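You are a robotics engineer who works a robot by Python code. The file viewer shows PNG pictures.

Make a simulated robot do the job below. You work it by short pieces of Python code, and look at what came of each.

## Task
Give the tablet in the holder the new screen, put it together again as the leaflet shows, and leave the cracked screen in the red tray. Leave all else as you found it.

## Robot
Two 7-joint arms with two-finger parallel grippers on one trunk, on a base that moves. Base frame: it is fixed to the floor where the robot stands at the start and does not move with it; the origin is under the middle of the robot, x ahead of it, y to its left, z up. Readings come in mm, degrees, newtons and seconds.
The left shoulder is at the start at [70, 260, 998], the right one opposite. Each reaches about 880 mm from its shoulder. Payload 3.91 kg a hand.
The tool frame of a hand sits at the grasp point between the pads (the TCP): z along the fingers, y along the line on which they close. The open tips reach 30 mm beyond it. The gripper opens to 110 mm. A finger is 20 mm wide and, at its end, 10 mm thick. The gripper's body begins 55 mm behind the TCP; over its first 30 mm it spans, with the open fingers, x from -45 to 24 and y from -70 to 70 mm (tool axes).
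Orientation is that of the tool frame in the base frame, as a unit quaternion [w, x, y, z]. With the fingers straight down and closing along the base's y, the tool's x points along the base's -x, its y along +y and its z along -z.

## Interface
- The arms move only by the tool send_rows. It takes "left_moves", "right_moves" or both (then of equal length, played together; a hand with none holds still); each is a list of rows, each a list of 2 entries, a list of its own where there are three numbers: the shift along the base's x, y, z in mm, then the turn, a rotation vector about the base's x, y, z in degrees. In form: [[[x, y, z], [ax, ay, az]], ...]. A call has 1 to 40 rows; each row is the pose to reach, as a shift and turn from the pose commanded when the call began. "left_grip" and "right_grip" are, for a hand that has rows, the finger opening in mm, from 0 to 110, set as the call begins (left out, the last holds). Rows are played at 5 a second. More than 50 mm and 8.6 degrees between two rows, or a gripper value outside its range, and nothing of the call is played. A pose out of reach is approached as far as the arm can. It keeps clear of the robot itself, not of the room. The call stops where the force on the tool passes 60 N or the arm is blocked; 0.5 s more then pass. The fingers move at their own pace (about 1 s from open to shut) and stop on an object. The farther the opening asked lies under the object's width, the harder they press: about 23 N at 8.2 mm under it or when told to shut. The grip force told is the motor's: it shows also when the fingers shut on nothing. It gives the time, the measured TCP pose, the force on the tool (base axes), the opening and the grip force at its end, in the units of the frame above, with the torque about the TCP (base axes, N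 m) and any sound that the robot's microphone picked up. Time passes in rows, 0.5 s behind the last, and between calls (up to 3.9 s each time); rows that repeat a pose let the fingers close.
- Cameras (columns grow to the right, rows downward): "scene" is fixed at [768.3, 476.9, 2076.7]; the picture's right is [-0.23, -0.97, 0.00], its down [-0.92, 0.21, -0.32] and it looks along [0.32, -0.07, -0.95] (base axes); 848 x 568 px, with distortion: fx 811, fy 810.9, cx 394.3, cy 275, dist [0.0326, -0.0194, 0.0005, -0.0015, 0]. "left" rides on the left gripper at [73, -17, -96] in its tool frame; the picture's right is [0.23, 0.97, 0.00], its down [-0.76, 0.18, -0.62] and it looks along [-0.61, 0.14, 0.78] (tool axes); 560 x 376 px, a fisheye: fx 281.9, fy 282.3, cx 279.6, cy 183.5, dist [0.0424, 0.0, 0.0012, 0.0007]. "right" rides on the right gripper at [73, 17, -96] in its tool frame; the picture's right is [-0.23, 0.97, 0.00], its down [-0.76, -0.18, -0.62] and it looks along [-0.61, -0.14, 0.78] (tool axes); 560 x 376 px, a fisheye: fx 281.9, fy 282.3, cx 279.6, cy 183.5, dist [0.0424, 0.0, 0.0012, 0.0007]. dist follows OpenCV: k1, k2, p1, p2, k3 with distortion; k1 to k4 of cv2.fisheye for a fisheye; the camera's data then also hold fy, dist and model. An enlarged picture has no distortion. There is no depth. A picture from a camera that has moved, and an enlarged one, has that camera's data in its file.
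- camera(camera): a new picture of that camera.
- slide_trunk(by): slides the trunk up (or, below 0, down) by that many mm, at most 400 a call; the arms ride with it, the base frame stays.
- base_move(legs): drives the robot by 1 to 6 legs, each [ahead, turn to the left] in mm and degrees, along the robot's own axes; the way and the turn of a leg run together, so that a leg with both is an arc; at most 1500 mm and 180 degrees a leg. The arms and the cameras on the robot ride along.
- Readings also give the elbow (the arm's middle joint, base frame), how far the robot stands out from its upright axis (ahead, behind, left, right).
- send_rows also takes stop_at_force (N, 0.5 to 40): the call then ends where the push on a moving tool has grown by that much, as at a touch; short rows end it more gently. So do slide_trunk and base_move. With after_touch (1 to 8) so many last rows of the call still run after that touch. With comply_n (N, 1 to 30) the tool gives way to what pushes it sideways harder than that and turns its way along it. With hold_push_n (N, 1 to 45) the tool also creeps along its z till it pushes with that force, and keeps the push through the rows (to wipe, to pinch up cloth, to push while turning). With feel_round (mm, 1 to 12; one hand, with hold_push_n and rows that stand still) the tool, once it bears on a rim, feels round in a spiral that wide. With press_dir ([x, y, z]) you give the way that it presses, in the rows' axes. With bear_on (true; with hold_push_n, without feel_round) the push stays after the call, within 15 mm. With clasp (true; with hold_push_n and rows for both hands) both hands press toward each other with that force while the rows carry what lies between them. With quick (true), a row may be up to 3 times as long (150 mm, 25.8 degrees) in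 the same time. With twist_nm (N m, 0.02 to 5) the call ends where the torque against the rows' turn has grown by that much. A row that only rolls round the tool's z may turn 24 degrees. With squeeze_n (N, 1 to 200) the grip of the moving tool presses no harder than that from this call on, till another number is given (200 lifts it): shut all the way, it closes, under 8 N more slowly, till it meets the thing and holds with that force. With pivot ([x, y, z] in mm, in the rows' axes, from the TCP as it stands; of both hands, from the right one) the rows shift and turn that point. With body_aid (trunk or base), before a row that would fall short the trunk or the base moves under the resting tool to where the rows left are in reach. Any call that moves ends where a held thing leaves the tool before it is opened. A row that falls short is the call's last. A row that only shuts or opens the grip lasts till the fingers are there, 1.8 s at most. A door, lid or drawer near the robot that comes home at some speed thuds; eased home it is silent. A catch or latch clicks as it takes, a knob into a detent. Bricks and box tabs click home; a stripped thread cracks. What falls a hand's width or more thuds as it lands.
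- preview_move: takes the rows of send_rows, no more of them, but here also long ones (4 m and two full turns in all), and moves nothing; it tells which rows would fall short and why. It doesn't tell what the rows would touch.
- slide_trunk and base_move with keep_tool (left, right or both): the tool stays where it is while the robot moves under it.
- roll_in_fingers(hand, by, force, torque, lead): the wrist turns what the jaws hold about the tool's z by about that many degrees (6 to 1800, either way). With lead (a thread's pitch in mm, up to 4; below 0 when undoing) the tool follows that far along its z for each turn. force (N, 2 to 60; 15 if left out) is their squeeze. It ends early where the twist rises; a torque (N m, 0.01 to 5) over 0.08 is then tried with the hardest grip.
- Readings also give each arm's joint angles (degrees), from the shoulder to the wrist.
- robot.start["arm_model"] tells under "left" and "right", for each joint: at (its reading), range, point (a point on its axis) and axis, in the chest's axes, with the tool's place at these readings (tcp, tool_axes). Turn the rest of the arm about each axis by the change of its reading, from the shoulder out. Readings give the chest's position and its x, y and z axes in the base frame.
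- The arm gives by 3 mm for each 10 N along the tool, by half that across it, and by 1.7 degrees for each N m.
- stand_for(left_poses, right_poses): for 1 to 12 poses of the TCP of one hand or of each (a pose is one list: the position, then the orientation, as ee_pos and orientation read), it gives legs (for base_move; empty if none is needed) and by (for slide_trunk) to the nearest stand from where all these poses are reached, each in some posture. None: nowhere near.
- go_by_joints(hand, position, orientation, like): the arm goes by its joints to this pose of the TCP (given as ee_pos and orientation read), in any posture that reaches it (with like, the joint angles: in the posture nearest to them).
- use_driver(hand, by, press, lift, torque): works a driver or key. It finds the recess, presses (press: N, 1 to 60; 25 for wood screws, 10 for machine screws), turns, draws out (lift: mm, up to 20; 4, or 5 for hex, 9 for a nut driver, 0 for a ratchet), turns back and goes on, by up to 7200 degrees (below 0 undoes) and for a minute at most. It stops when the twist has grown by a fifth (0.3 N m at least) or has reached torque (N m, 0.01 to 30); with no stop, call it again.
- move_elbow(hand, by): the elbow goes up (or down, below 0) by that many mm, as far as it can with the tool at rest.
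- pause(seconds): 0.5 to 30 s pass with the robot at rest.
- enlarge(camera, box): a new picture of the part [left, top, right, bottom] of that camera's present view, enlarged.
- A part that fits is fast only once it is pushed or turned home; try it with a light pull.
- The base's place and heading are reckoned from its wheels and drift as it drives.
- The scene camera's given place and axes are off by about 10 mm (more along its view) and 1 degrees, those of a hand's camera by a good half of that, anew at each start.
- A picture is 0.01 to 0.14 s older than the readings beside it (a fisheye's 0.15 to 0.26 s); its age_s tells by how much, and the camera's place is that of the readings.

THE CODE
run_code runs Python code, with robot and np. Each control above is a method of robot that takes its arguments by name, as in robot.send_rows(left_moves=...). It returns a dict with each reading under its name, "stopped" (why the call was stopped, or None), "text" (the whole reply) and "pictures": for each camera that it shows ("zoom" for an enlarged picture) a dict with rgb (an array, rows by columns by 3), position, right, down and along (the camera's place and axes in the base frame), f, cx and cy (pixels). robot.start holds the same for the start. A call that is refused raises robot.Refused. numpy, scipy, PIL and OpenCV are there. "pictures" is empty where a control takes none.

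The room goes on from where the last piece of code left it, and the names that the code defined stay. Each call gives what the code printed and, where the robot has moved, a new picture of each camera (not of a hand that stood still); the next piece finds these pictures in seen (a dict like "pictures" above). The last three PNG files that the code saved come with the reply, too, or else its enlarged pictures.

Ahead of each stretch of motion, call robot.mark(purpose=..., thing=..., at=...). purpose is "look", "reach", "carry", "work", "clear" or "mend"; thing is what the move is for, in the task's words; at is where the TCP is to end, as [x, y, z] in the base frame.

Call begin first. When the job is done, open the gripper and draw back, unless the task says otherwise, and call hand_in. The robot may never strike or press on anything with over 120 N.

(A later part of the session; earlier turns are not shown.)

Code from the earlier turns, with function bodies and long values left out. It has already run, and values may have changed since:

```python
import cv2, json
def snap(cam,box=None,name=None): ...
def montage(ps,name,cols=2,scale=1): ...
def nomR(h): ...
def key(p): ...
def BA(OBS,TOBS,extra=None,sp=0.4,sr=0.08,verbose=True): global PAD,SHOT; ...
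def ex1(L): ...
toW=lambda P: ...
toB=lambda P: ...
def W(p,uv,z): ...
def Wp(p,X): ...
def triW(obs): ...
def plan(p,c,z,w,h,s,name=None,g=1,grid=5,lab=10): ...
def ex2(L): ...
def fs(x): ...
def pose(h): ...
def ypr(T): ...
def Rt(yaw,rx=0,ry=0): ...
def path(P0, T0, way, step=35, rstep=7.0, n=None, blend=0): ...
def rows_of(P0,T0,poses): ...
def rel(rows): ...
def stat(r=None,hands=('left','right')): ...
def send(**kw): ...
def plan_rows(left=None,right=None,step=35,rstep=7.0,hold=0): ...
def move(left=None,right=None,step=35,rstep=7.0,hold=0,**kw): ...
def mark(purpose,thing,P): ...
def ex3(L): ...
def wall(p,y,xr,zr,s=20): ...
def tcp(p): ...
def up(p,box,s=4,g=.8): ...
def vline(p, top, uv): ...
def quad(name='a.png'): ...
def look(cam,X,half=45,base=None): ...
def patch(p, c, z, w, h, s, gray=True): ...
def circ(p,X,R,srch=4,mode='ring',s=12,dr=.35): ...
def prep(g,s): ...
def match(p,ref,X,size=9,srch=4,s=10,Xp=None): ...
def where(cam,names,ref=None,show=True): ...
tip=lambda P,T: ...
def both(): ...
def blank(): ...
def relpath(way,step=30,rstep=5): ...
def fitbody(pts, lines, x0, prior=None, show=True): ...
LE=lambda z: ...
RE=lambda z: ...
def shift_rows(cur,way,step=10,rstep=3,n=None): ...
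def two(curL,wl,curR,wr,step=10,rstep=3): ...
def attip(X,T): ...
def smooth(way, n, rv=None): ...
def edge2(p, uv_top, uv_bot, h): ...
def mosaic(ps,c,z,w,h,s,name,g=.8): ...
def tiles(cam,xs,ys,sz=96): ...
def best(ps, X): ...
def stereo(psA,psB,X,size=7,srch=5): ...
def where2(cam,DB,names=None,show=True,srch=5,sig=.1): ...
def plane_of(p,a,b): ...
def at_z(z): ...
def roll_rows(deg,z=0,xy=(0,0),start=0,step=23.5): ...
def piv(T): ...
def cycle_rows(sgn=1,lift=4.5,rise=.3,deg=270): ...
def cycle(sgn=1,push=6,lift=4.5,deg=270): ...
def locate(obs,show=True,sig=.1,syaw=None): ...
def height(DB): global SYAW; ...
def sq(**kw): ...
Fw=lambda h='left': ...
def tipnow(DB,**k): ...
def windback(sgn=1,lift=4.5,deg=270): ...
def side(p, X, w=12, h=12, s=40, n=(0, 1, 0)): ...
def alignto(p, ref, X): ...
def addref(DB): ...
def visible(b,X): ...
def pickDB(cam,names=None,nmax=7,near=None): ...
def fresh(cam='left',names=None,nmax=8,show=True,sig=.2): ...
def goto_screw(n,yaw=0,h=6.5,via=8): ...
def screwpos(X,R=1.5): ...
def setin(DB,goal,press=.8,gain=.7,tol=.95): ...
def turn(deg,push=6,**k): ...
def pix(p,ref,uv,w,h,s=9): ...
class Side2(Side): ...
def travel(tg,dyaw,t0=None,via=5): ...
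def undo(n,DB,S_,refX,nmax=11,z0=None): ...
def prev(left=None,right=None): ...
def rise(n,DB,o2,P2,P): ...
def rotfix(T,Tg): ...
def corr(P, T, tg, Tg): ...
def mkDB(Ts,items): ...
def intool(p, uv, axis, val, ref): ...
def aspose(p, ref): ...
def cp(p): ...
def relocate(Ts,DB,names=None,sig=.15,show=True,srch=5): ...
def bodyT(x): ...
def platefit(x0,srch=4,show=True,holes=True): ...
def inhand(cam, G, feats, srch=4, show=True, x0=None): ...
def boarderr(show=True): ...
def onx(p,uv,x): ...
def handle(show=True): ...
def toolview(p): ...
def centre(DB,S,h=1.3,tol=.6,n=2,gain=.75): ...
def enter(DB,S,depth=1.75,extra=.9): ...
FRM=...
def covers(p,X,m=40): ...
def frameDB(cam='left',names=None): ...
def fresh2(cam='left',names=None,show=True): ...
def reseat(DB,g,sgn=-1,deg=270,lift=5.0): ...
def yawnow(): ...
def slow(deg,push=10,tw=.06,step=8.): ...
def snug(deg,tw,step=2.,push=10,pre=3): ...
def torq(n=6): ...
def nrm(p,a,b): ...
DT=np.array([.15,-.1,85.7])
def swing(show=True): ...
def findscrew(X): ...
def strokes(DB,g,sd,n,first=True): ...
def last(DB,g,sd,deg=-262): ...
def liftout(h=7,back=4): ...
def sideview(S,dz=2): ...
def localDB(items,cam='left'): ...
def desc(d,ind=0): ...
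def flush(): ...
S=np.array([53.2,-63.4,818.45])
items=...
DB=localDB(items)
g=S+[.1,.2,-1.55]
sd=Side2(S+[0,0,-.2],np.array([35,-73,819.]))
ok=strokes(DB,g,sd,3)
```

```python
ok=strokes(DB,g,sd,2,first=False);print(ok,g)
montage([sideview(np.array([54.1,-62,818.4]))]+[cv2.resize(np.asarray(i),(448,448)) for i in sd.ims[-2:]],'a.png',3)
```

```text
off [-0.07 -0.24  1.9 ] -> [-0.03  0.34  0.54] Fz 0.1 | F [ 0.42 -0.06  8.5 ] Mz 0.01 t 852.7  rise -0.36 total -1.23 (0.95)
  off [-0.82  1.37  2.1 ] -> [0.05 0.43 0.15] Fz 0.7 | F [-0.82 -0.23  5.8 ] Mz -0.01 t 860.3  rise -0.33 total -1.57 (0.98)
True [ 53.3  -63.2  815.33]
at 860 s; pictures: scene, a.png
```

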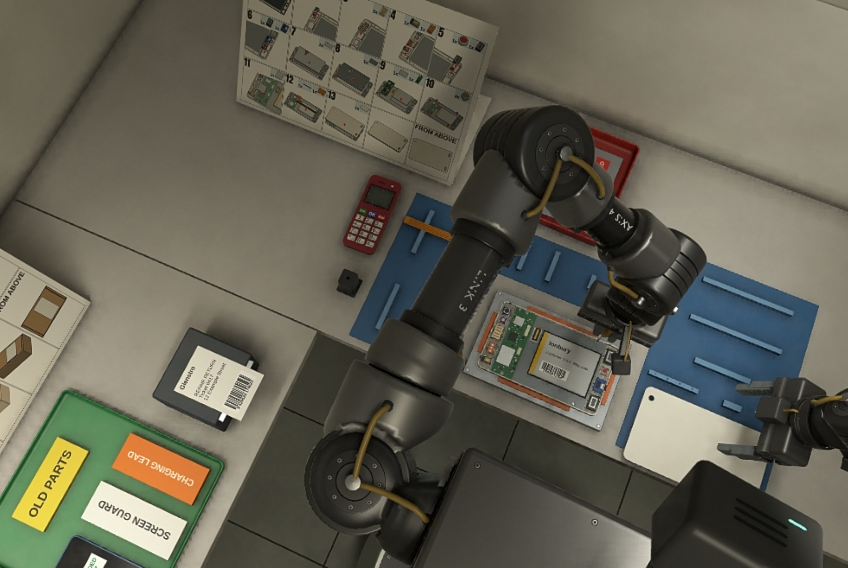

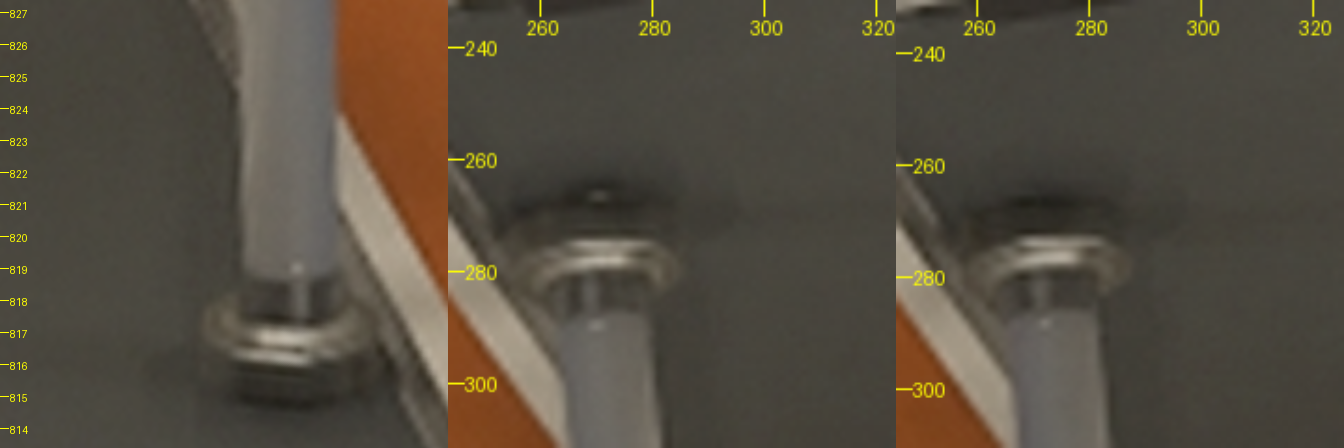

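```python
t=reseat(DB,g);sw,c=swing(False);print(t-g,sw,c)
if np.hypot(*(t-g)[:2])<1.0 and abs(sw)<.3:
    r=slow(-270,push=9,tw=.075,step=10);sd.step();torq(4)
montage([sideview(np.array([54.1,-62,818.4]))]+[cv2.resize(np.asarray(i),(448,448)) for i in sd.ims[-2:]],'a.png',3)
```

```text
off [ 0.19 -0.1   3.04] -> [-0.03  0.52  0.69] Fz 3.6[-0.03  0.52  0.69] -0.16782326102256784 0.9226027727127075
 | slow turned 269.7 F [-1.36 -0.01  7.8 ] M [0.11, 0.07, 0.05] t 870.9
  rise -0.29 total -1.86 (0.97)
  Mz [0.04 0.02 0.03 0.01] mean [0.11 0.09 0.02 8.3 ] t 873.0
at 873 s; pictures: scene, a.png
```

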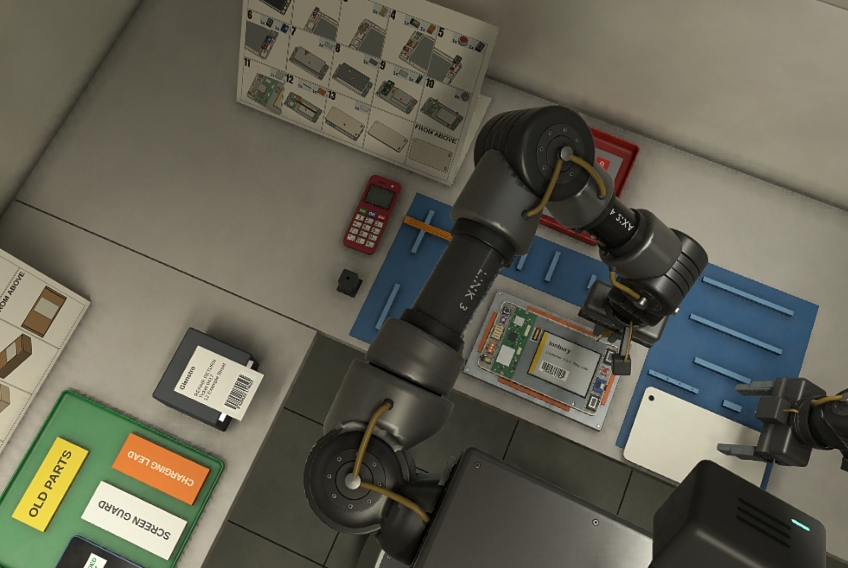

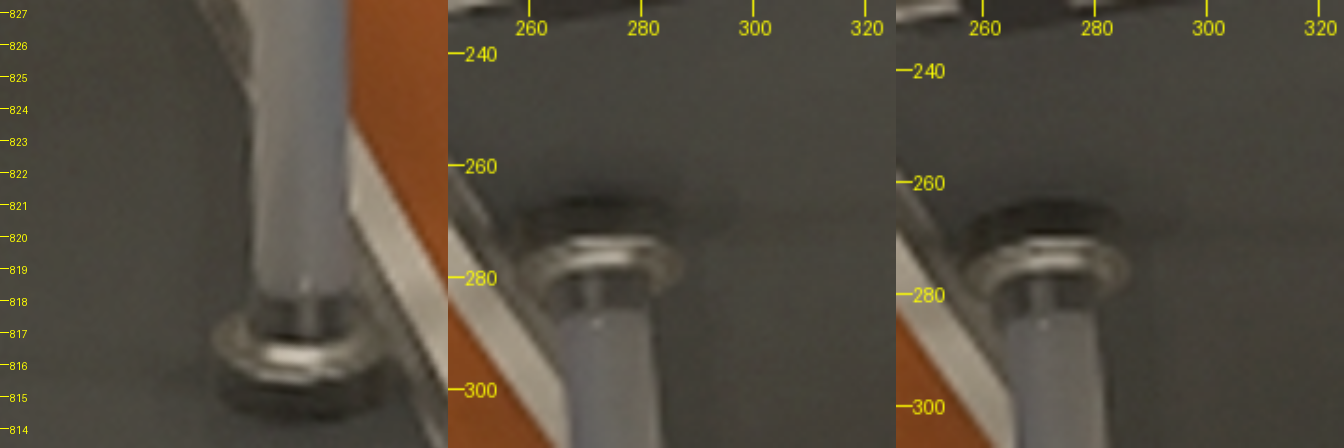

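```python
print([l for l in r['text'].split('\n') if 'allow' in l or 'joint angles' in l])
print(robot.start['arm_model']['left'][-1] if isinstance(robot.start['arm_model']['left'],list) else robot.start['arm_model']['left'].keys())
```

```text
['left_joint angles: [101.0, 0.6, -125.1, 105.3, -53.8, 2.3, -168.9]', 'right_joint angles: [82.7, 45.5, -105.6, 124.2, -51.0, -8.2, 70.2]', "left joints allow a turn about the tool's z of: [10.0, -350.0]"]
dict_keys(['at', 'range', 'point', 'axis', 'slides', 'tcp', 'tool_axes'])
at 873 s; pictures: none, as the robot has not moved
```

```python
sq(left_moves=rel([[[0,0,1.3],[0,0,5]],[[0,0,2.6],[0,0,10]],[[0,0,4],[0,0,10]],[[0,0,5.5],[0,0,10]],[[0,0,6.5],[0,0,10]]]),pivot=piv(pose('left')[1]))
sw,c=swing();dz=sd.step();print(Fw())
a=sideview(np.array([54.1,-62,818.4]))
montage([a],'a.png',1)
```

```text
cap moved [-0.22 -0.01] 0.89
  rise 0.10 total -1.75 (0.99)
[-0.08 -0.06  0.3 ]
at 874 s; pictures: scene, left, a.png
```

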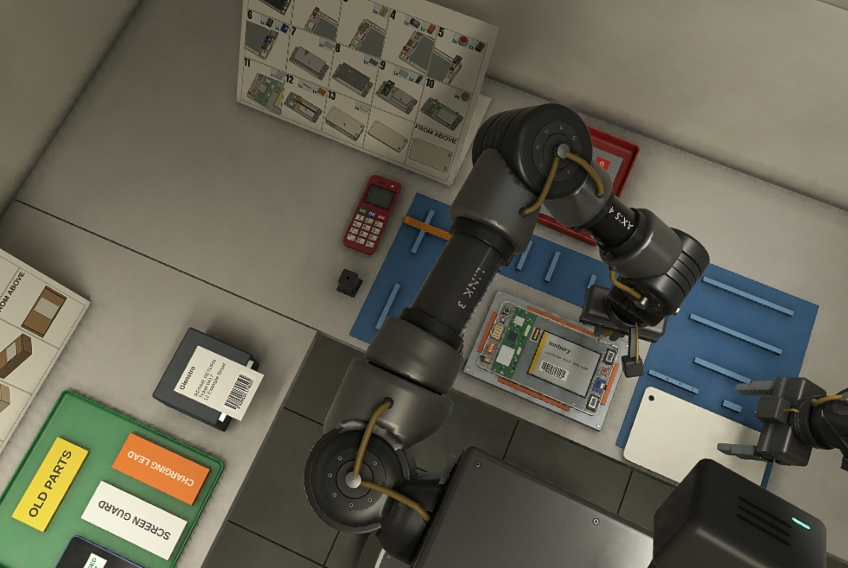

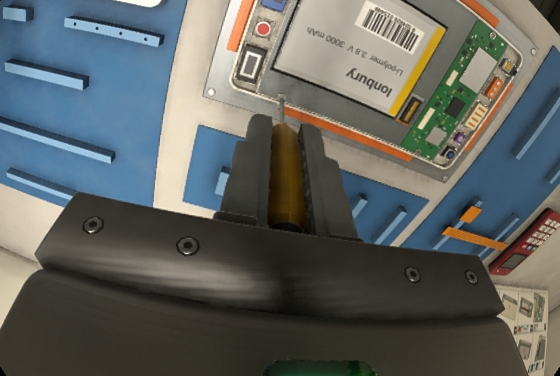

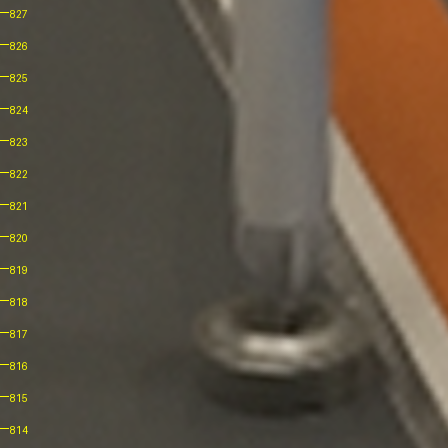

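```python
g[2]=S[2]-1.55-1.8
t=reseat(DB,g,deg=266,lift=2.0);sw,c=swing(False);print('\n',t-g,sw,c,yawnow())
pics=[sideview(np.array([54.1,-62,818.4]))]
if np.hypot(*(t-g)[:2])<1.0 and abs(sw)<.35:
    r=snug(-50,.08,step=6.,push=10,pre=2);sd.step();torq(6);pics.append(sideview(np.array([54.1,-62,818.4])))
montage(pics,'a.png',2)
```

```text
off [0.63 1.76 5.4 ] -> [-0.05 -0.84  1.89] Fz 7.8 -> [-0.16  0.24  0.52] Fz 2.7
 [-0.16  0.24  0.52] -0.20487664416432372 0.940799355506897 272.70669300558797
 | snug turned 49.2 F [ 1.14  0.47 10.8 ] M [0.07, -0.13, 0.11] w 13.6 t 883.7
  rise -0.07 total -1.82 (0.97)
  Mz [ 0.03  0.08 -0.01  0.01  0.05  0.02] mean [ 0.05 -0.12  0.03 10.78] t 886.7
at 887 s; pictures: scene, left, a.png
```

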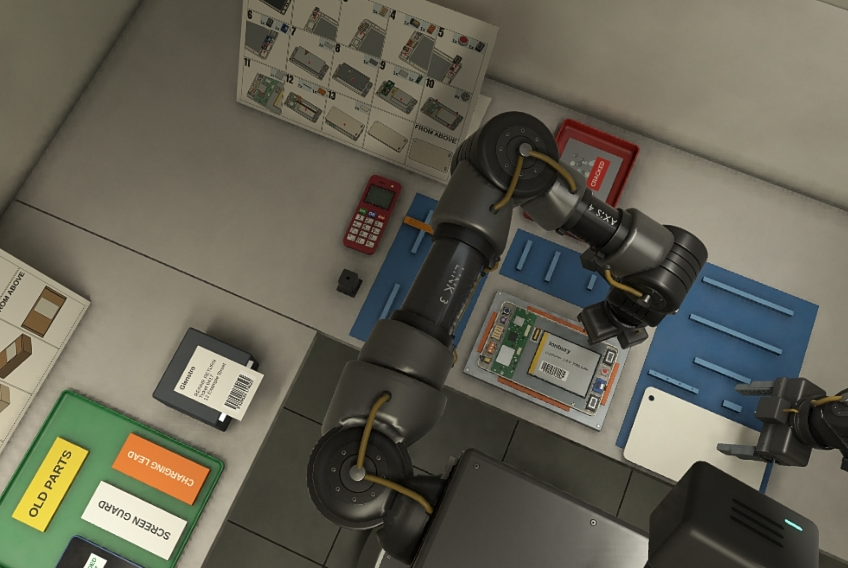

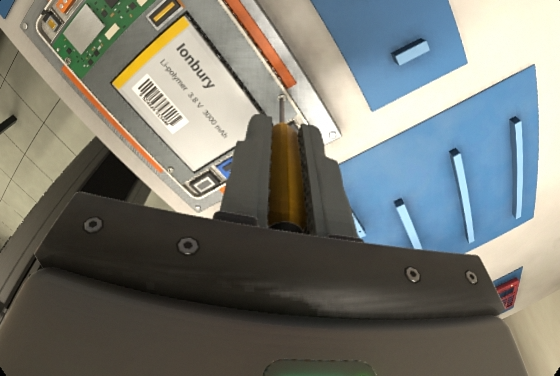

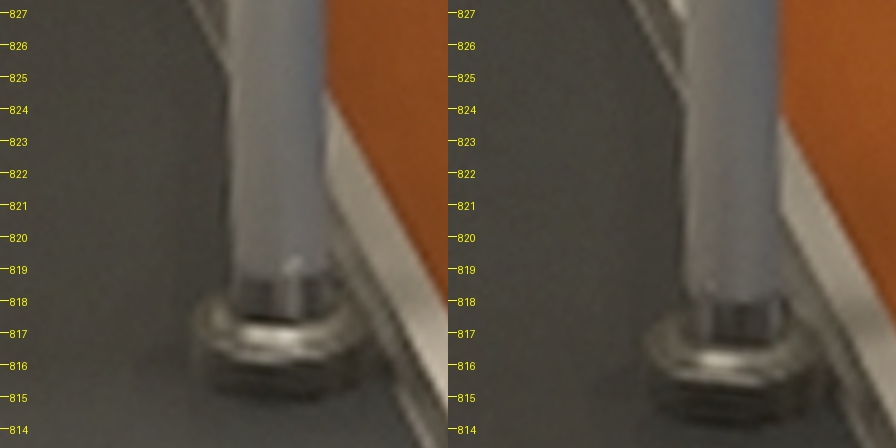

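```python
Side=Side2.__mro__[1]
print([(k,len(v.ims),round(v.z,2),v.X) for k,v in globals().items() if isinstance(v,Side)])
import glob,os
fs=sorted(glob.glob('*'));print(os.getcwd(),len(fs),fs[:10],fs[-30:])
```

```text
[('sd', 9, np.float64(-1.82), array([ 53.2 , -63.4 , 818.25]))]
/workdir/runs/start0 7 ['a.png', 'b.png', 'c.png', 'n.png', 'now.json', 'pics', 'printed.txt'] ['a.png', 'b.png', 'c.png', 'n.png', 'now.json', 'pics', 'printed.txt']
at 887 s; pictures: none, as the robot has not moved
```

```python
r=snug(-70,.07,step=5.,push=10,pre=0);sd.step();torq(6);swing()
montage([sideview(np.array([54.1,-62,818.4]))],'a.png',1)
```

```text
| snug turned 70.2 F [ 0.3 -0.4  9.9] M [-0.03, -0.1, 0.11] w 13.6 t 893.5
  rise -0.04 total -1.86 (0.97)
  Mz [0.05 0.07 0.02 0.06 0.02 0.08] mean [-0.04 -0.05  0.05 10.08] t 896.5
  cap moved [-0.22 -0.04] 0.95
at 897 s; pictures: scene, left, a.png
```

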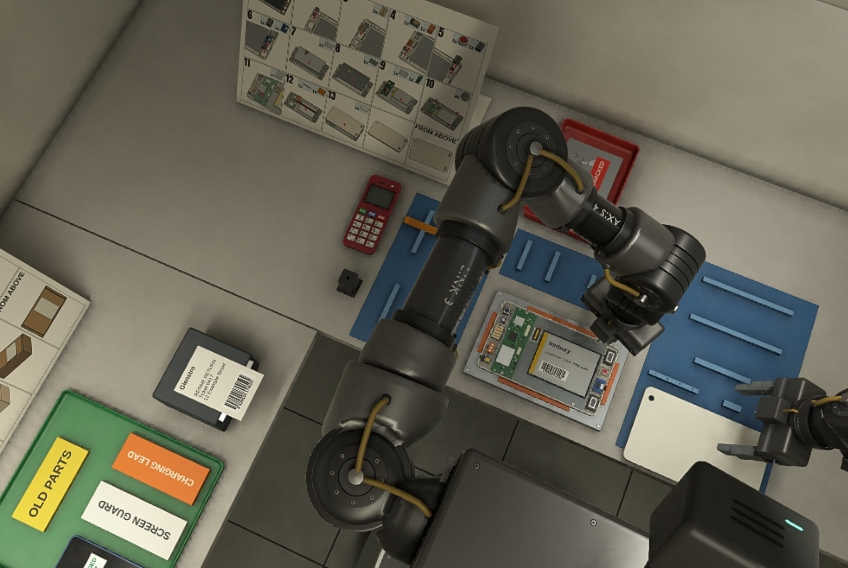

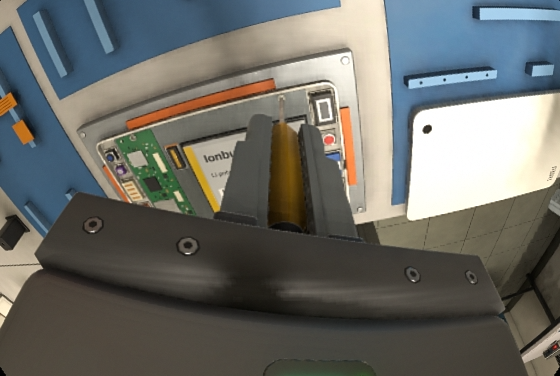

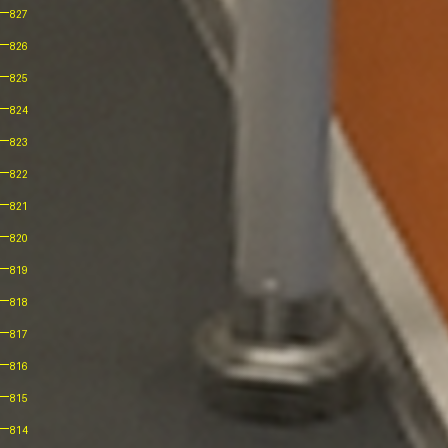

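```python
print(yawnow())
mark('clear','far-right screw',[54,-62,907])
sq(left_moves=rel([[[0,0,1.5],[0,0,5]],[[0,0,3.1],[0,0,10]],[[0,0,4.5],[0,0,10]],[[0,0,6.5],[0,0,10]],[[0,0,8.3],[0,0,10]],[[0,0,8.3],[0,0,10]]]),pivot=piv(pose('left')[1]))
sw,c=swing();dz=sd.step();print(Fw())
P,T,D_=fresh2();print('tip',P+T@DT)
pf=look('left',np.array([54.1,-62,816.7]),30)
montage([sideview(np.array([54.1,-62,818.4])),plan(pf,(54.1,-62),816.7,10,10,44,None,.8,1,5)],'a.png',2)
```

```text
153.05736295178679
  cap moved [-0.23 -0.03] 0.96
  rise -3.16 total -5.01 (0.14)
[ 1.04 -2.09 -1.9 ]
left TCP [ 54.16 -62.3  902.78] ypr [162.92  -0.26  -0.06] tip [ 54.19 -62.43 872.78] corr [ 0.04 -0.02  0.18  1.03 -0.34 -1.92] res [0.1  0.07 0.17]
  ncc {'purple': 0.84, 'cam': 0.73, 'spkF': 0.86}
tip [ 54.43 -62.64 817.08]
at 898 s; pictures: scene, left, a.png
```

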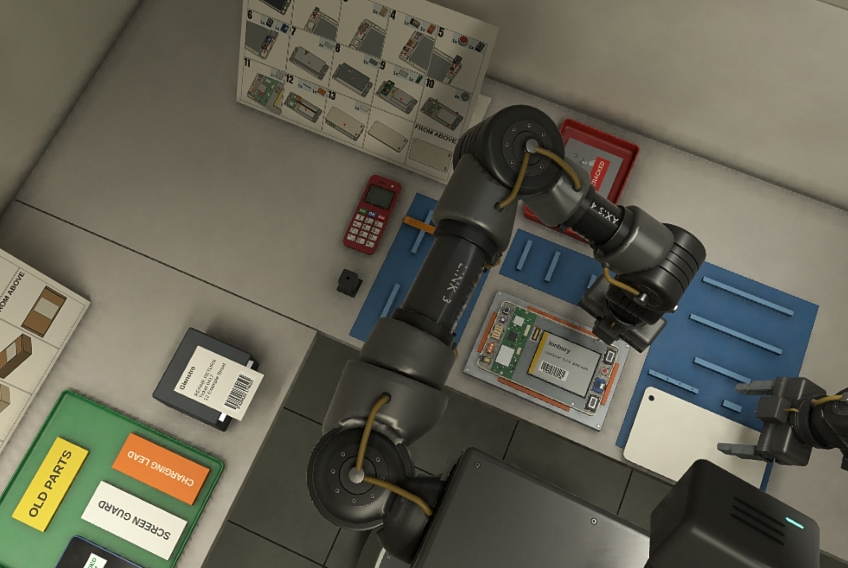

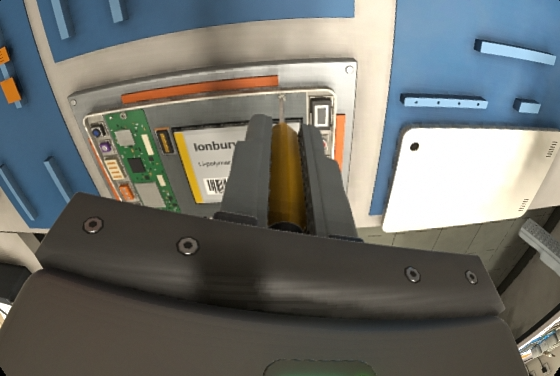

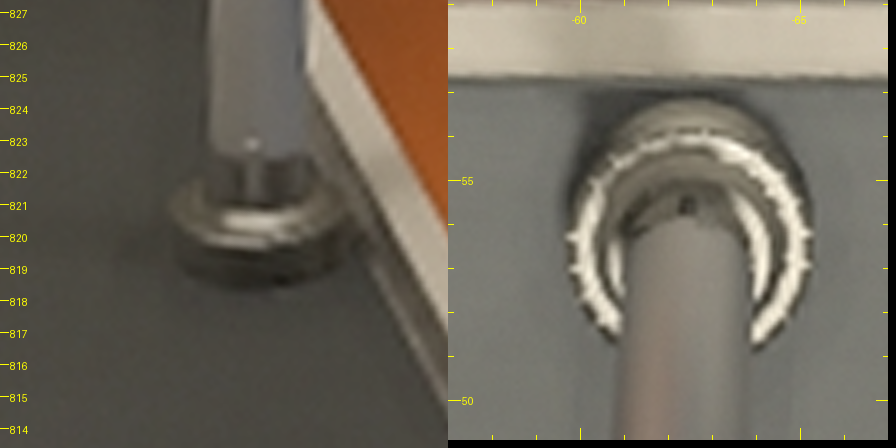

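```python
mark('mend','tablet',[54,-62,901.5])
sq(left_moves=rel([[[.2,0,-1.5],[0,0,0]],[[.4,-.1,-3.2],[0,0,0]],[[.5,-.2,-4.6],[0,0,0]],[[.5,-.2,-5.0],[0,0,3]],[[.5,-.2,-5.0],[0,0,7]],[[.5,-.2,-5.0],[0,0,9]]]),pivot=piv(pose('left')[1]))
swing();stat(hands=('left',));torq(4)
montage([sideview(np.array([54.1,-62,818.4]))],'a.png',1)
```

```text
cap moved [-0.23 -0.02] 0.96
left P [ 53.95 -61.77 901.8 ] ypr [172.24  -0.22   0.42] F [0.42 0.44 1.4 ] M [ 0.02 -0.04  0.  ] w 13.6 gf 22.9 q [95, 5, -113, 105, -66, -1, 3]
  Mz [ 0.    0.01 -0.01  0.  ] mean [ 0.01 -0.1   0.    0.  ] t 901.6
at 902 s; pictures: scene, left, a.png
```

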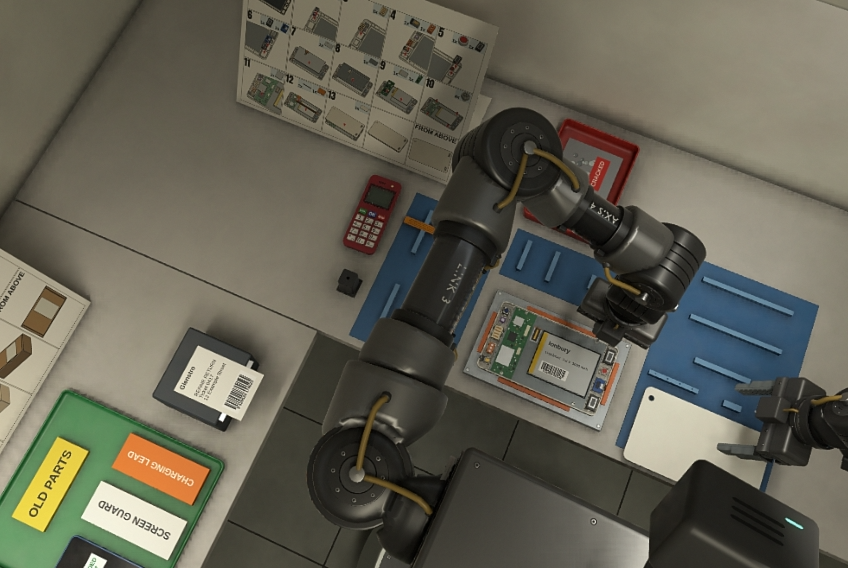

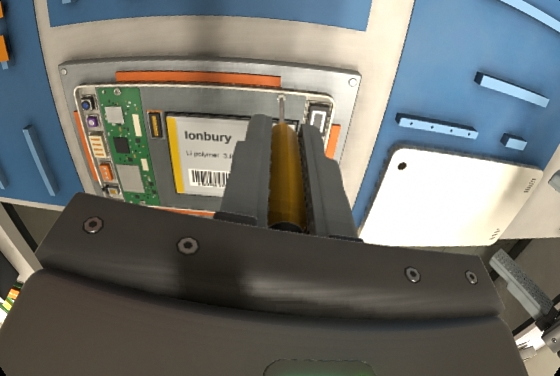

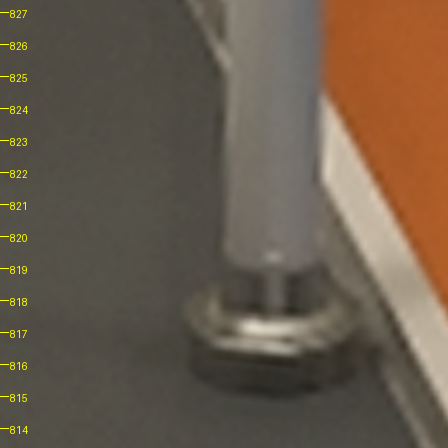

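```python
mark('clear','far-right screw',[54,-62,905])
sq(left_moves=rel([[[0,0,1.]],[[0,0,2.2]],[[0,0,3.2]],[[0,0,3.2]]]))
swing();print(Fw())
P,T,D_=fresh2();print('tip',P+T@DT)
pf=look('left',np.array([54.1,-62,816.7]),30)
montage([sideview(np.array([54.1,-62,818.4])),plan(pf,(54.1,-62),816.7,10,10,44,None,.8,1,5)],'a.png',2)
```

```text
cap moved [-0.23 -0.03] 0.96
[-0.42  0.06  0.5 ]
left TCP [ 53.53 -63.08 904.24] ypr [172.28  -0.26   0.28] tip [ 53.38 -63.22 874.24] corr [ 0.02 -0.02  0.15 -0.57 -1.49 -0.16] res [0.05 0.29 0.17 0.1 ]
  ncc {'purple': 0.9, 'cam': 0.76, 'sim': 0.97, 'spkF': 0.81}
tip [ 53.27 -63.39 818.54]
at 903 s; pictures: scene, left, a.png
```

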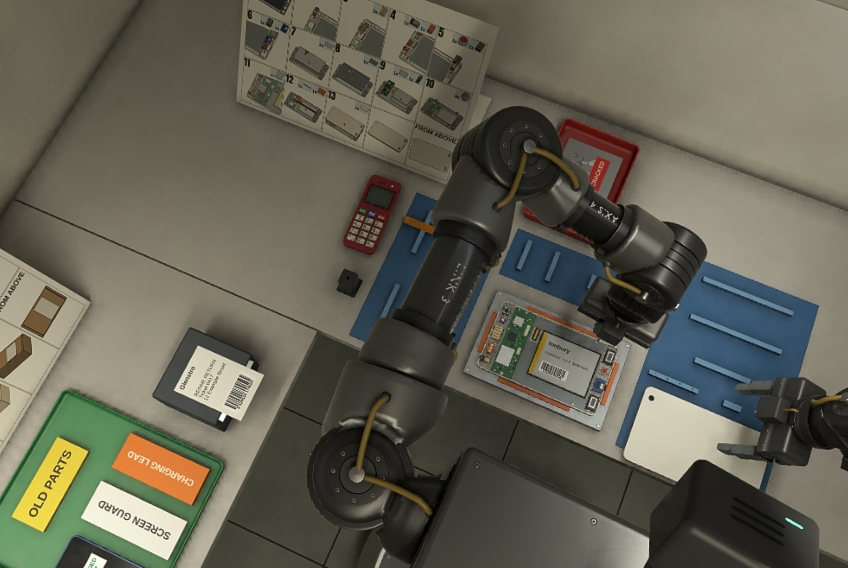

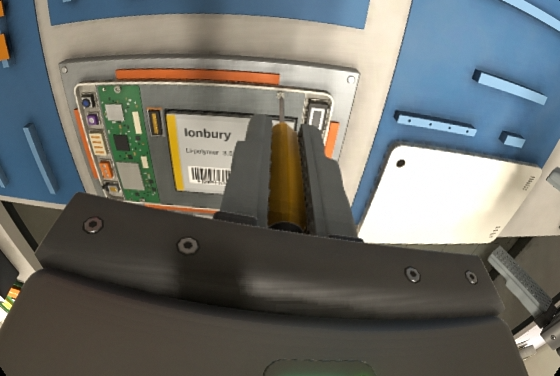

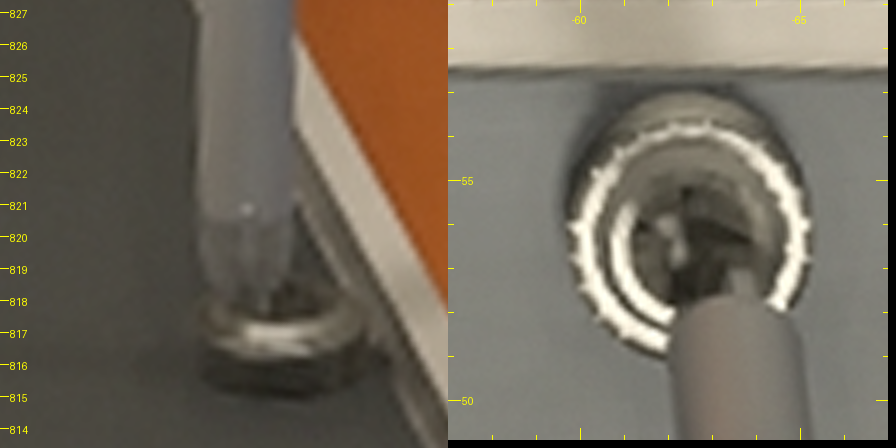

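```python
mark('reach','near-right screw',[-55.5,-62.3,905.5])
travel([-55.6,-62.3,820.2],195-yawnow(),P+T@DT,via=3.5)
P,T,D_=fresh2();print('tip',P+T@DT);swing()
S0,pz=findscrew([-55.5,-62.3,816.7])
montage([sideview(np.array([-55.3,-63.05,818.1]),0),plan(pz,(-55.5,-62.3),816.7,14,14,32,None,.8,1,5)],'a.png',2)
```

```text
left TCP [-54.72 -61.23 905.94] ypr [-165.12   -0.24    0.08] tip [-54.76 -61.36 875.94] corr [-0.    0.01 -0.   -0.53 -0.02  0.3 ] res [0.01 0.01]
  ncc {'spkN': 0.89, 'usb': 0.47, 'red': 0.93}
tip [-54.72 -61.46 820.24]
  cap moved [-0.24 -0.05] 0.93
screw (0.3379310369491577, array([-56.11, -62.29, 816.7 ])) (0.6564818024635315, array([-55.74, -62.14, 816.7 ]))
at 905 s; pictures: scene, left, a.png
```

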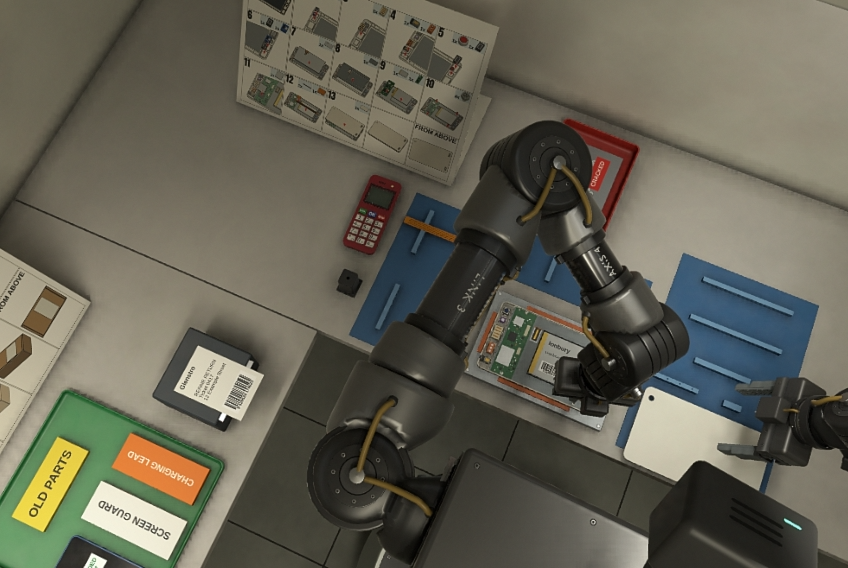

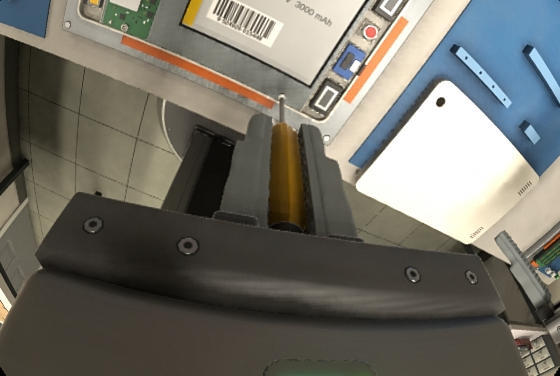

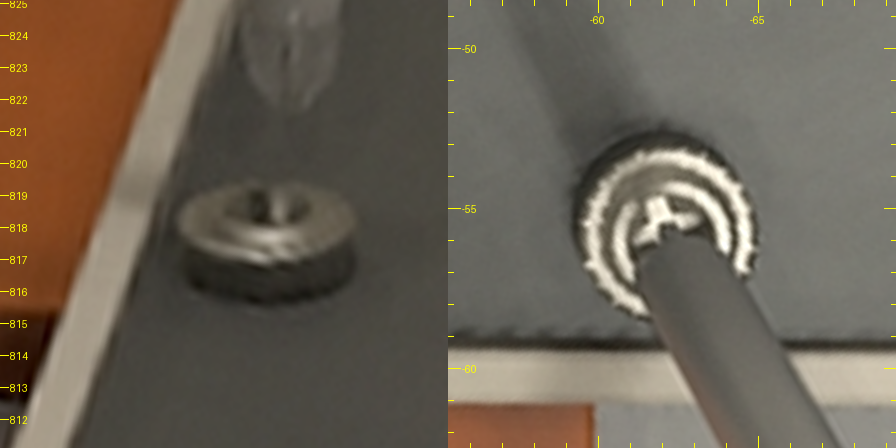

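```python
S=np.array([-55.9,-62.25,817.05])
items=[('red',(14,-90,819),8),('spkN',(-40.5,-89.3,817.4),8),('batc',(-36,-73,819.2),6),('bar',(-26,-33,819.2),8),('bar2',(-26,2,819.2),8),('NL',(-55.5,58,817.8),8)]
DB=localDB(items);print(list(DB))
mark('work','near-right screw',[-55.9,-62.3,901.2])
t=centre(DB,S)
t=enter(DB,S);swing()
montage([sideview(np.array([-55.3,-63.05,818.1]),0)],'a.png',1)
```

```text
['red', 'spkN', 'batc', 'bar', 'bar2', 'NL']
  tip-screw [1.18 0.79 3.18]
  tip-screw [-0.03 -0.65  0.83]
  tip-screw [-0.24  0.22  1.79]
  in: tip-screw [ 0.61  0.14 -1.03] F [0.57 1.42 5.  ]
  cap moved [-0.24 -0.04] 0.94
at 908 s; pictures: scene, left, a.png
```

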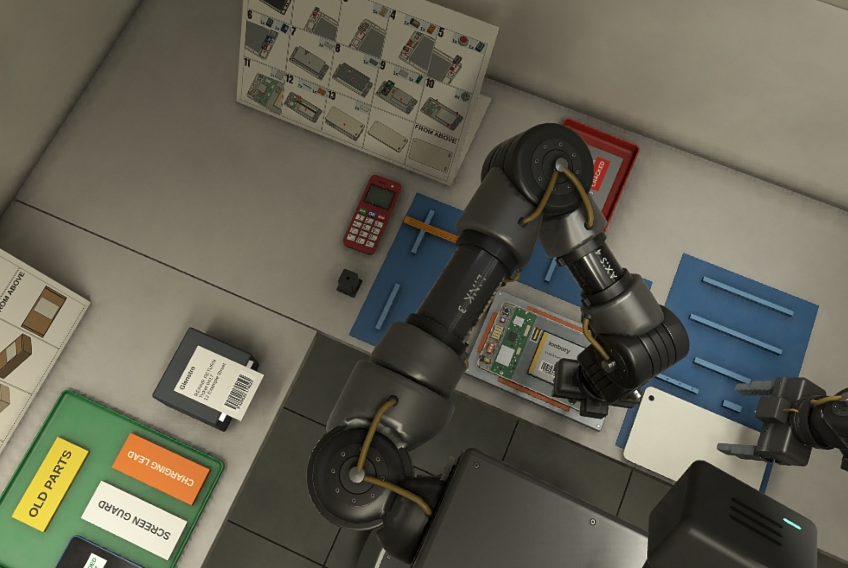

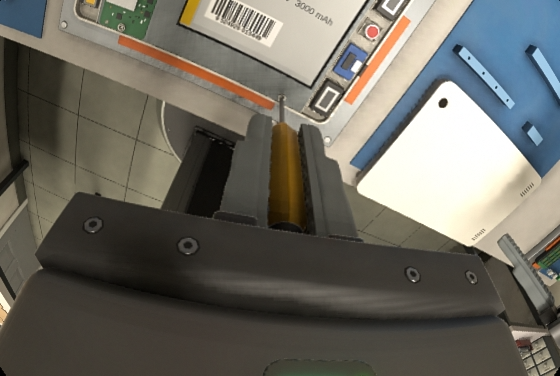

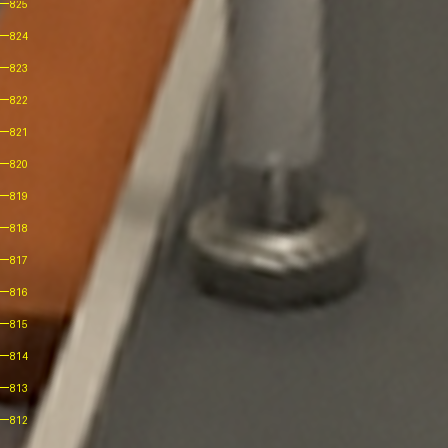

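```python
sd=Side2(np.array([-55.3,-63.05,818.1]),np.array([-36,-73,819.]))
r=snug(-36,.10,step=4.,push=10,pre=2);sd.step();torq(6);swing()
montage([sideview(np.array([-55.3,-63.05,818.1]),0)],'a.png',1)
```

```text
| snug turned 35.5 F [1.82 0.23 9.5 ] M [0.05, -0.08, 0.08] w 13.6 t 911.1
  rise -0.02 total -0.02 (0.97)
  Mz [0.07 0.1  0.05 0.06 0.05 0.05] mean [ 0.03 -0.11  0.06  8.82] t 914.2
  cap moved [-0.25 -0.08] 0.91
at 914 s; pictures: scene, left, a.png
```

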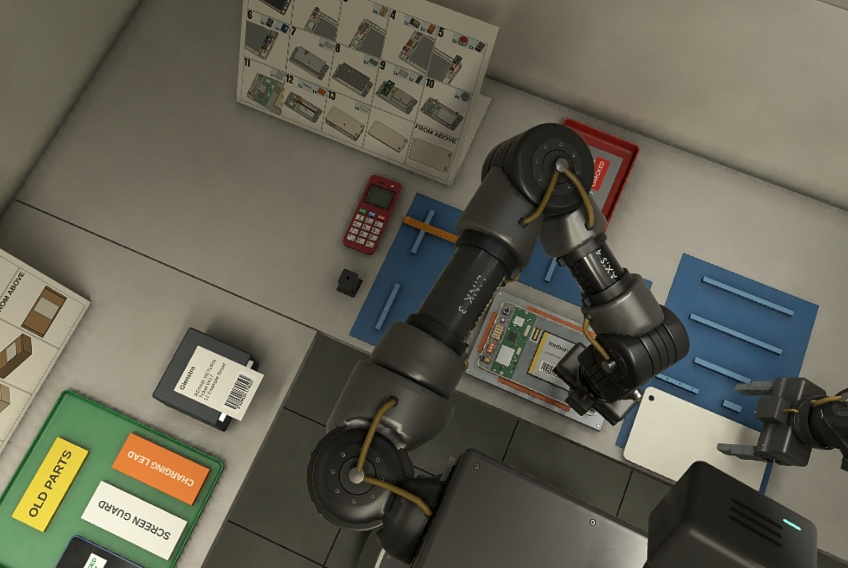

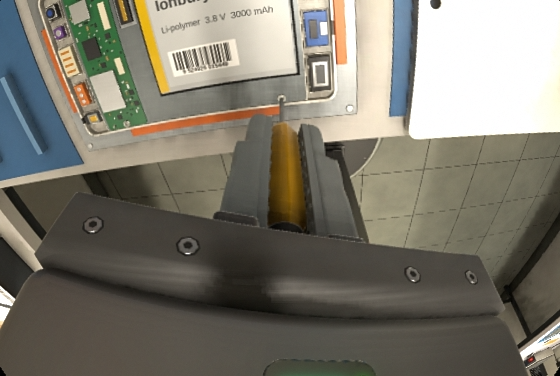

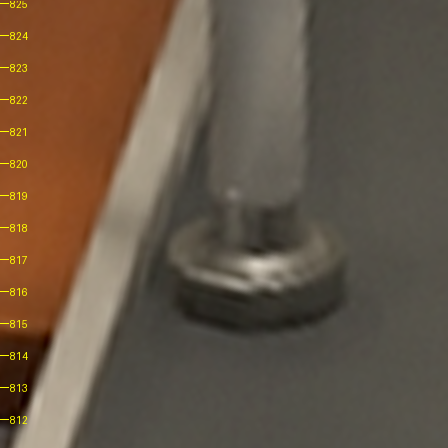

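```python
def free(back=19,h=3.0):
    f=max(0,Fw()[2])*.3
    sq(left_moves=rel([[[0,0,f*.4],[0,0,back*.3]],[[0,0,f*.8],[0,0,back*.7]],[[0,0,f],[0,0,back]],[[0,0,f],[0,0,back]],[[0,0,f+h*.35],[0,0,back]],[[0,0,f+h*.75],[0,0,back]],[[0,0,f+h],[0,0,back]],[[0,0,f+h],[0,0,back]]]),pivot=piv(pose('left')[1]));swing();print(Fw())
mark('clear','near-right screw',[-55.9,-62.3,905])
free()
P,T,D_=fresh2();print('tip',P+T@DT)
b=snap('left');ims=[sideview(np.array([-55.3,-63.05,818.1]),0)]
X=np.array([-55.3,58,817.8])
if visible(b,X): ims.append(plan(look('left',X,30),X[:2],817.8,14,14,32,None,.8,1,5))
montage(ims,'a.png',2)
```

```text
cap moved [-0.26 -0.05] 0.94
[0.06 0.42 0.  ]
left TCP [-55.92 -62.22 903.67] ypr [178.13  -0.47   0.15] tip [-56.   -62.47 873.67] corr [ 0.01 -0.01  0.28  0.28 -0.72  0.36] res [0.1  0.29 0.3  0.39]
  ncc {'dots': 0.72, 'yellow': 0.8, 'spkN': 0.91, 'usb': 0.53}
tip [-55.98 -62.83 817.97]
at 916 s; pictures: scene, left, a.png
```

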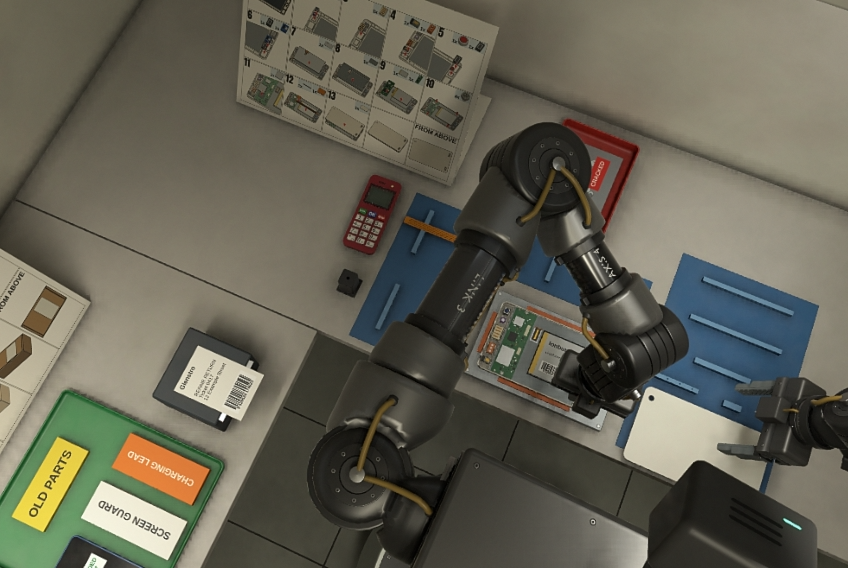

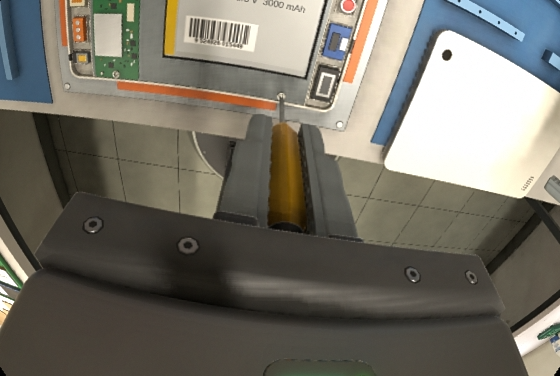

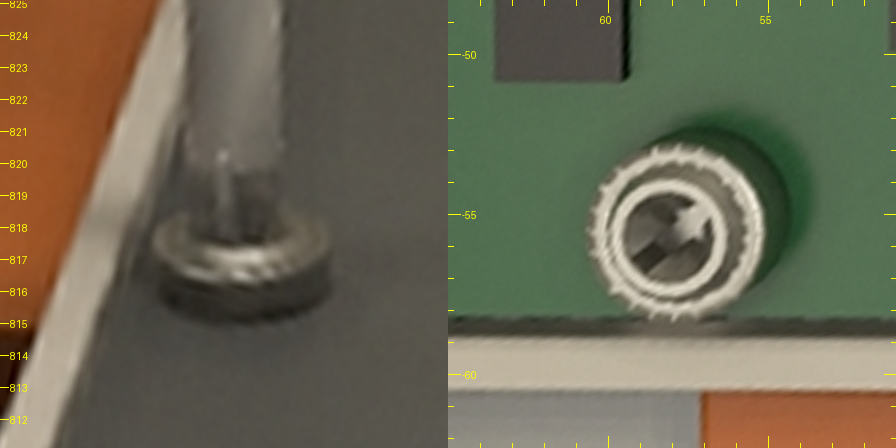

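```python
sq(left_moves=rel([[[0,0,1.5]],[[0,0,3.5]],[[0,0,4]]]));swing();print(Fw())
P,T,D_=fresh2();print('tip',P+T@DT)
montage([sideview(np.array([-55.3,-63.05,818.1]),0)],'a.png',1)
```

```text
cap moved [-0.26 -0.04] 0.93
[-0.72 -0.53  0.2 ]
left TCP [-55.93 -62.36 907.31] ypr [178.1   -0.4    0.19] tip [-56.02 -62.57 877.31] corr [ 0.   -0.    0.23 -0.2  -0.93 -0.14] res [0.07 0.18 0.29 0.39]
  ncc {'dots': 0.72, 'yellow': 0.83, 'spkN': 0.9, 'usb': 0.52}
tip [-56.06 -62.87 821.61]
at 917 s; pictures: scene, left, a.png
```

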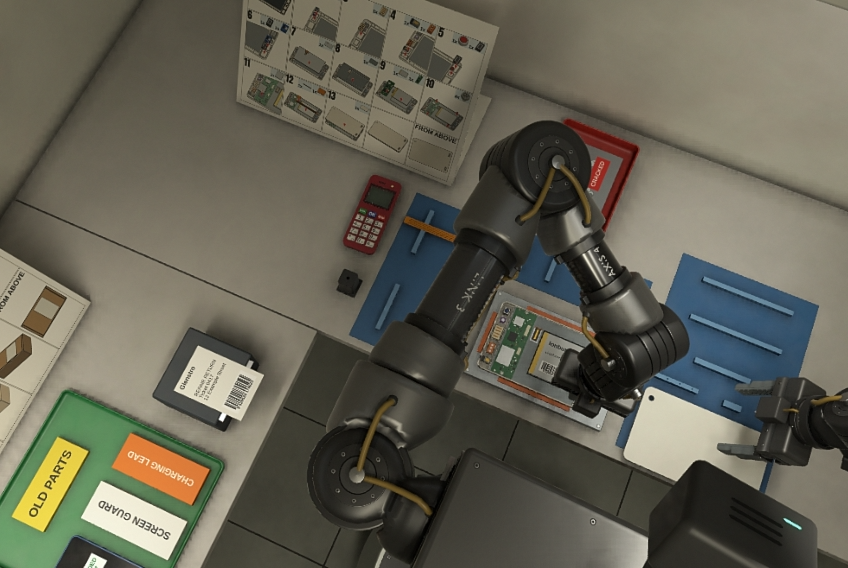

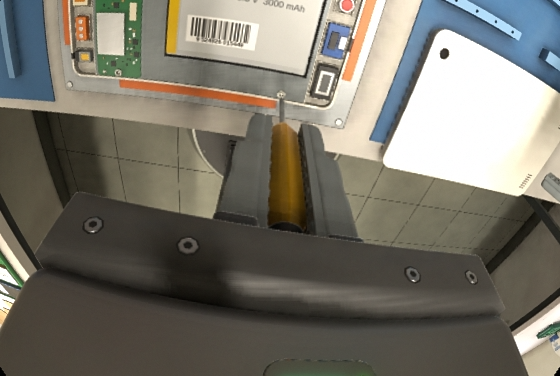

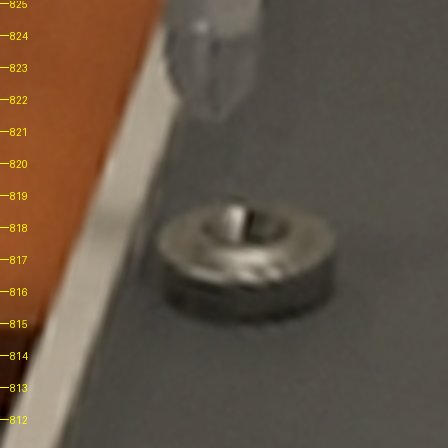

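```python
mark('reach','near-left screw',[-55.6,58,906.5])
t0=P+T@DT;d=np.array([-55.6,58,821.0])-t0;dy=222-yawnow()
sq(left_moves=smooth([(d*[.5,.5,0]+[0,0,1.5],[0,0,dy*.5]),(d,[0,0,dy])],9)+rel([[d,[0,0,dy]]]),pivot=piv(T))
P,T,D_=fresh2();print('tip',P+T@DT);swing()
S0,pz=findscrew([-55.6,58,817.8])
montage([sideview(np.array([-55.6,58,818.5]),0),plan(pz,(-55.6,58),817.8,14,14,32,None,.8,1,5)],'a.png',2)
```

```text
left TCP [-57.77  56.96 906.71] ypr [-138.48   -0.48   -0.07] tip [-57.74  56.71 876.72] corr [ 0.03  0.03 -0.42 -1.2  -2.05  1.55] res [0.89 0.19 0.27 0.36 0.65 1.03]
  ncc {'sim': 0.86, 'dots': 0.78, 'yellow': 0.72, 'spkF': 0.85, 'spkN': 0.96, 'red': 0.57}
tip [-57.63  56.41 821.02]
  cap moved [-0.26 -0.02] 0.93
screw (0.4781484007835388, array([-55.7 ,  58.04, 817.8 ])) (0.7881975173950195, array([-55.51,  58.19, 817.8 ]))
at 919 s; pictures: scene, left, a.png
```

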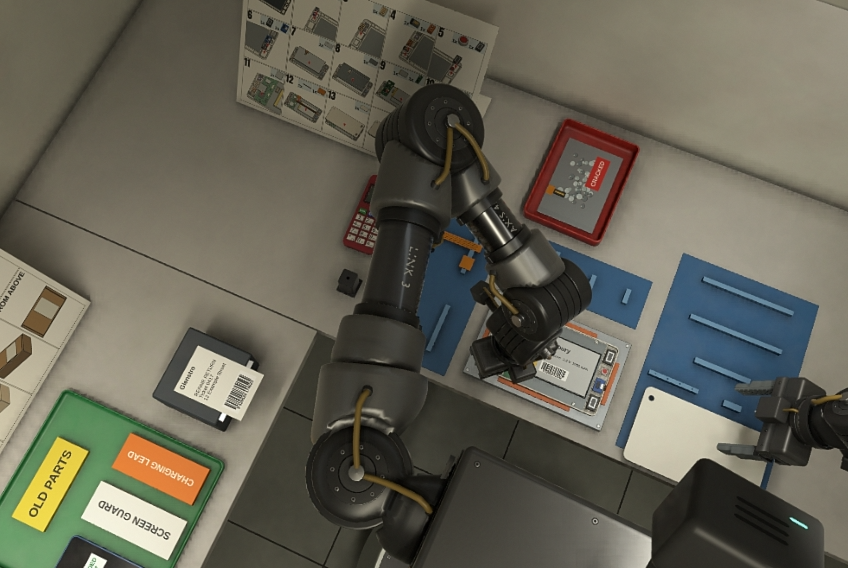

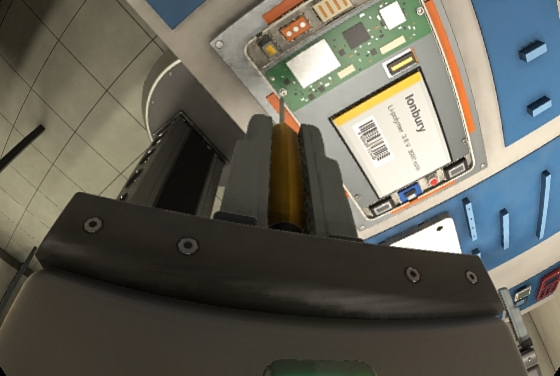

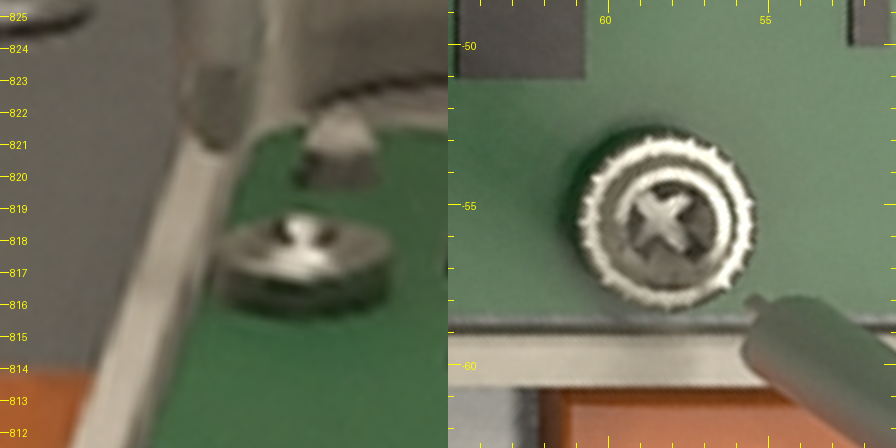

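```python
S=np.array([-55.5,58.1,817.7])
items=[('yellow',FRM['yellow'][0],8),('dots',FRM['dots'][0],8),('sh',(-20,52,818.2),8),('con',(26.5,30.85,817),9),('bar',(-26,-33,819.2),8),('bar2',(-26,2,819.2),8),('FL',(54.3,58,817.8),8)]
DB=localDB(items);print(list(DB))
mark('work','near-left screw',[-55.5,58.1,902])
t=centre(DB,S,n=3)
if np.hypot(*(t-S)[:2])<.75: t=enter(DB,S);swing()
montage([sideview(np.array([-55.6,58,818.5]),0)],'a.png',1)
```

```text
['yellow', 'dots', 'sh', 'con', 'bar', 'bar2', 'FL']
  tip-screw [-2.18 -1.85  3.2 ]
  tip-screw [0.09 2.33 1.88]
  tip-screw [1.21 0.22 1.05]
  tip-screw [1.28 0.4  1.57]
at 922 s; pictures: scene, a.png
```

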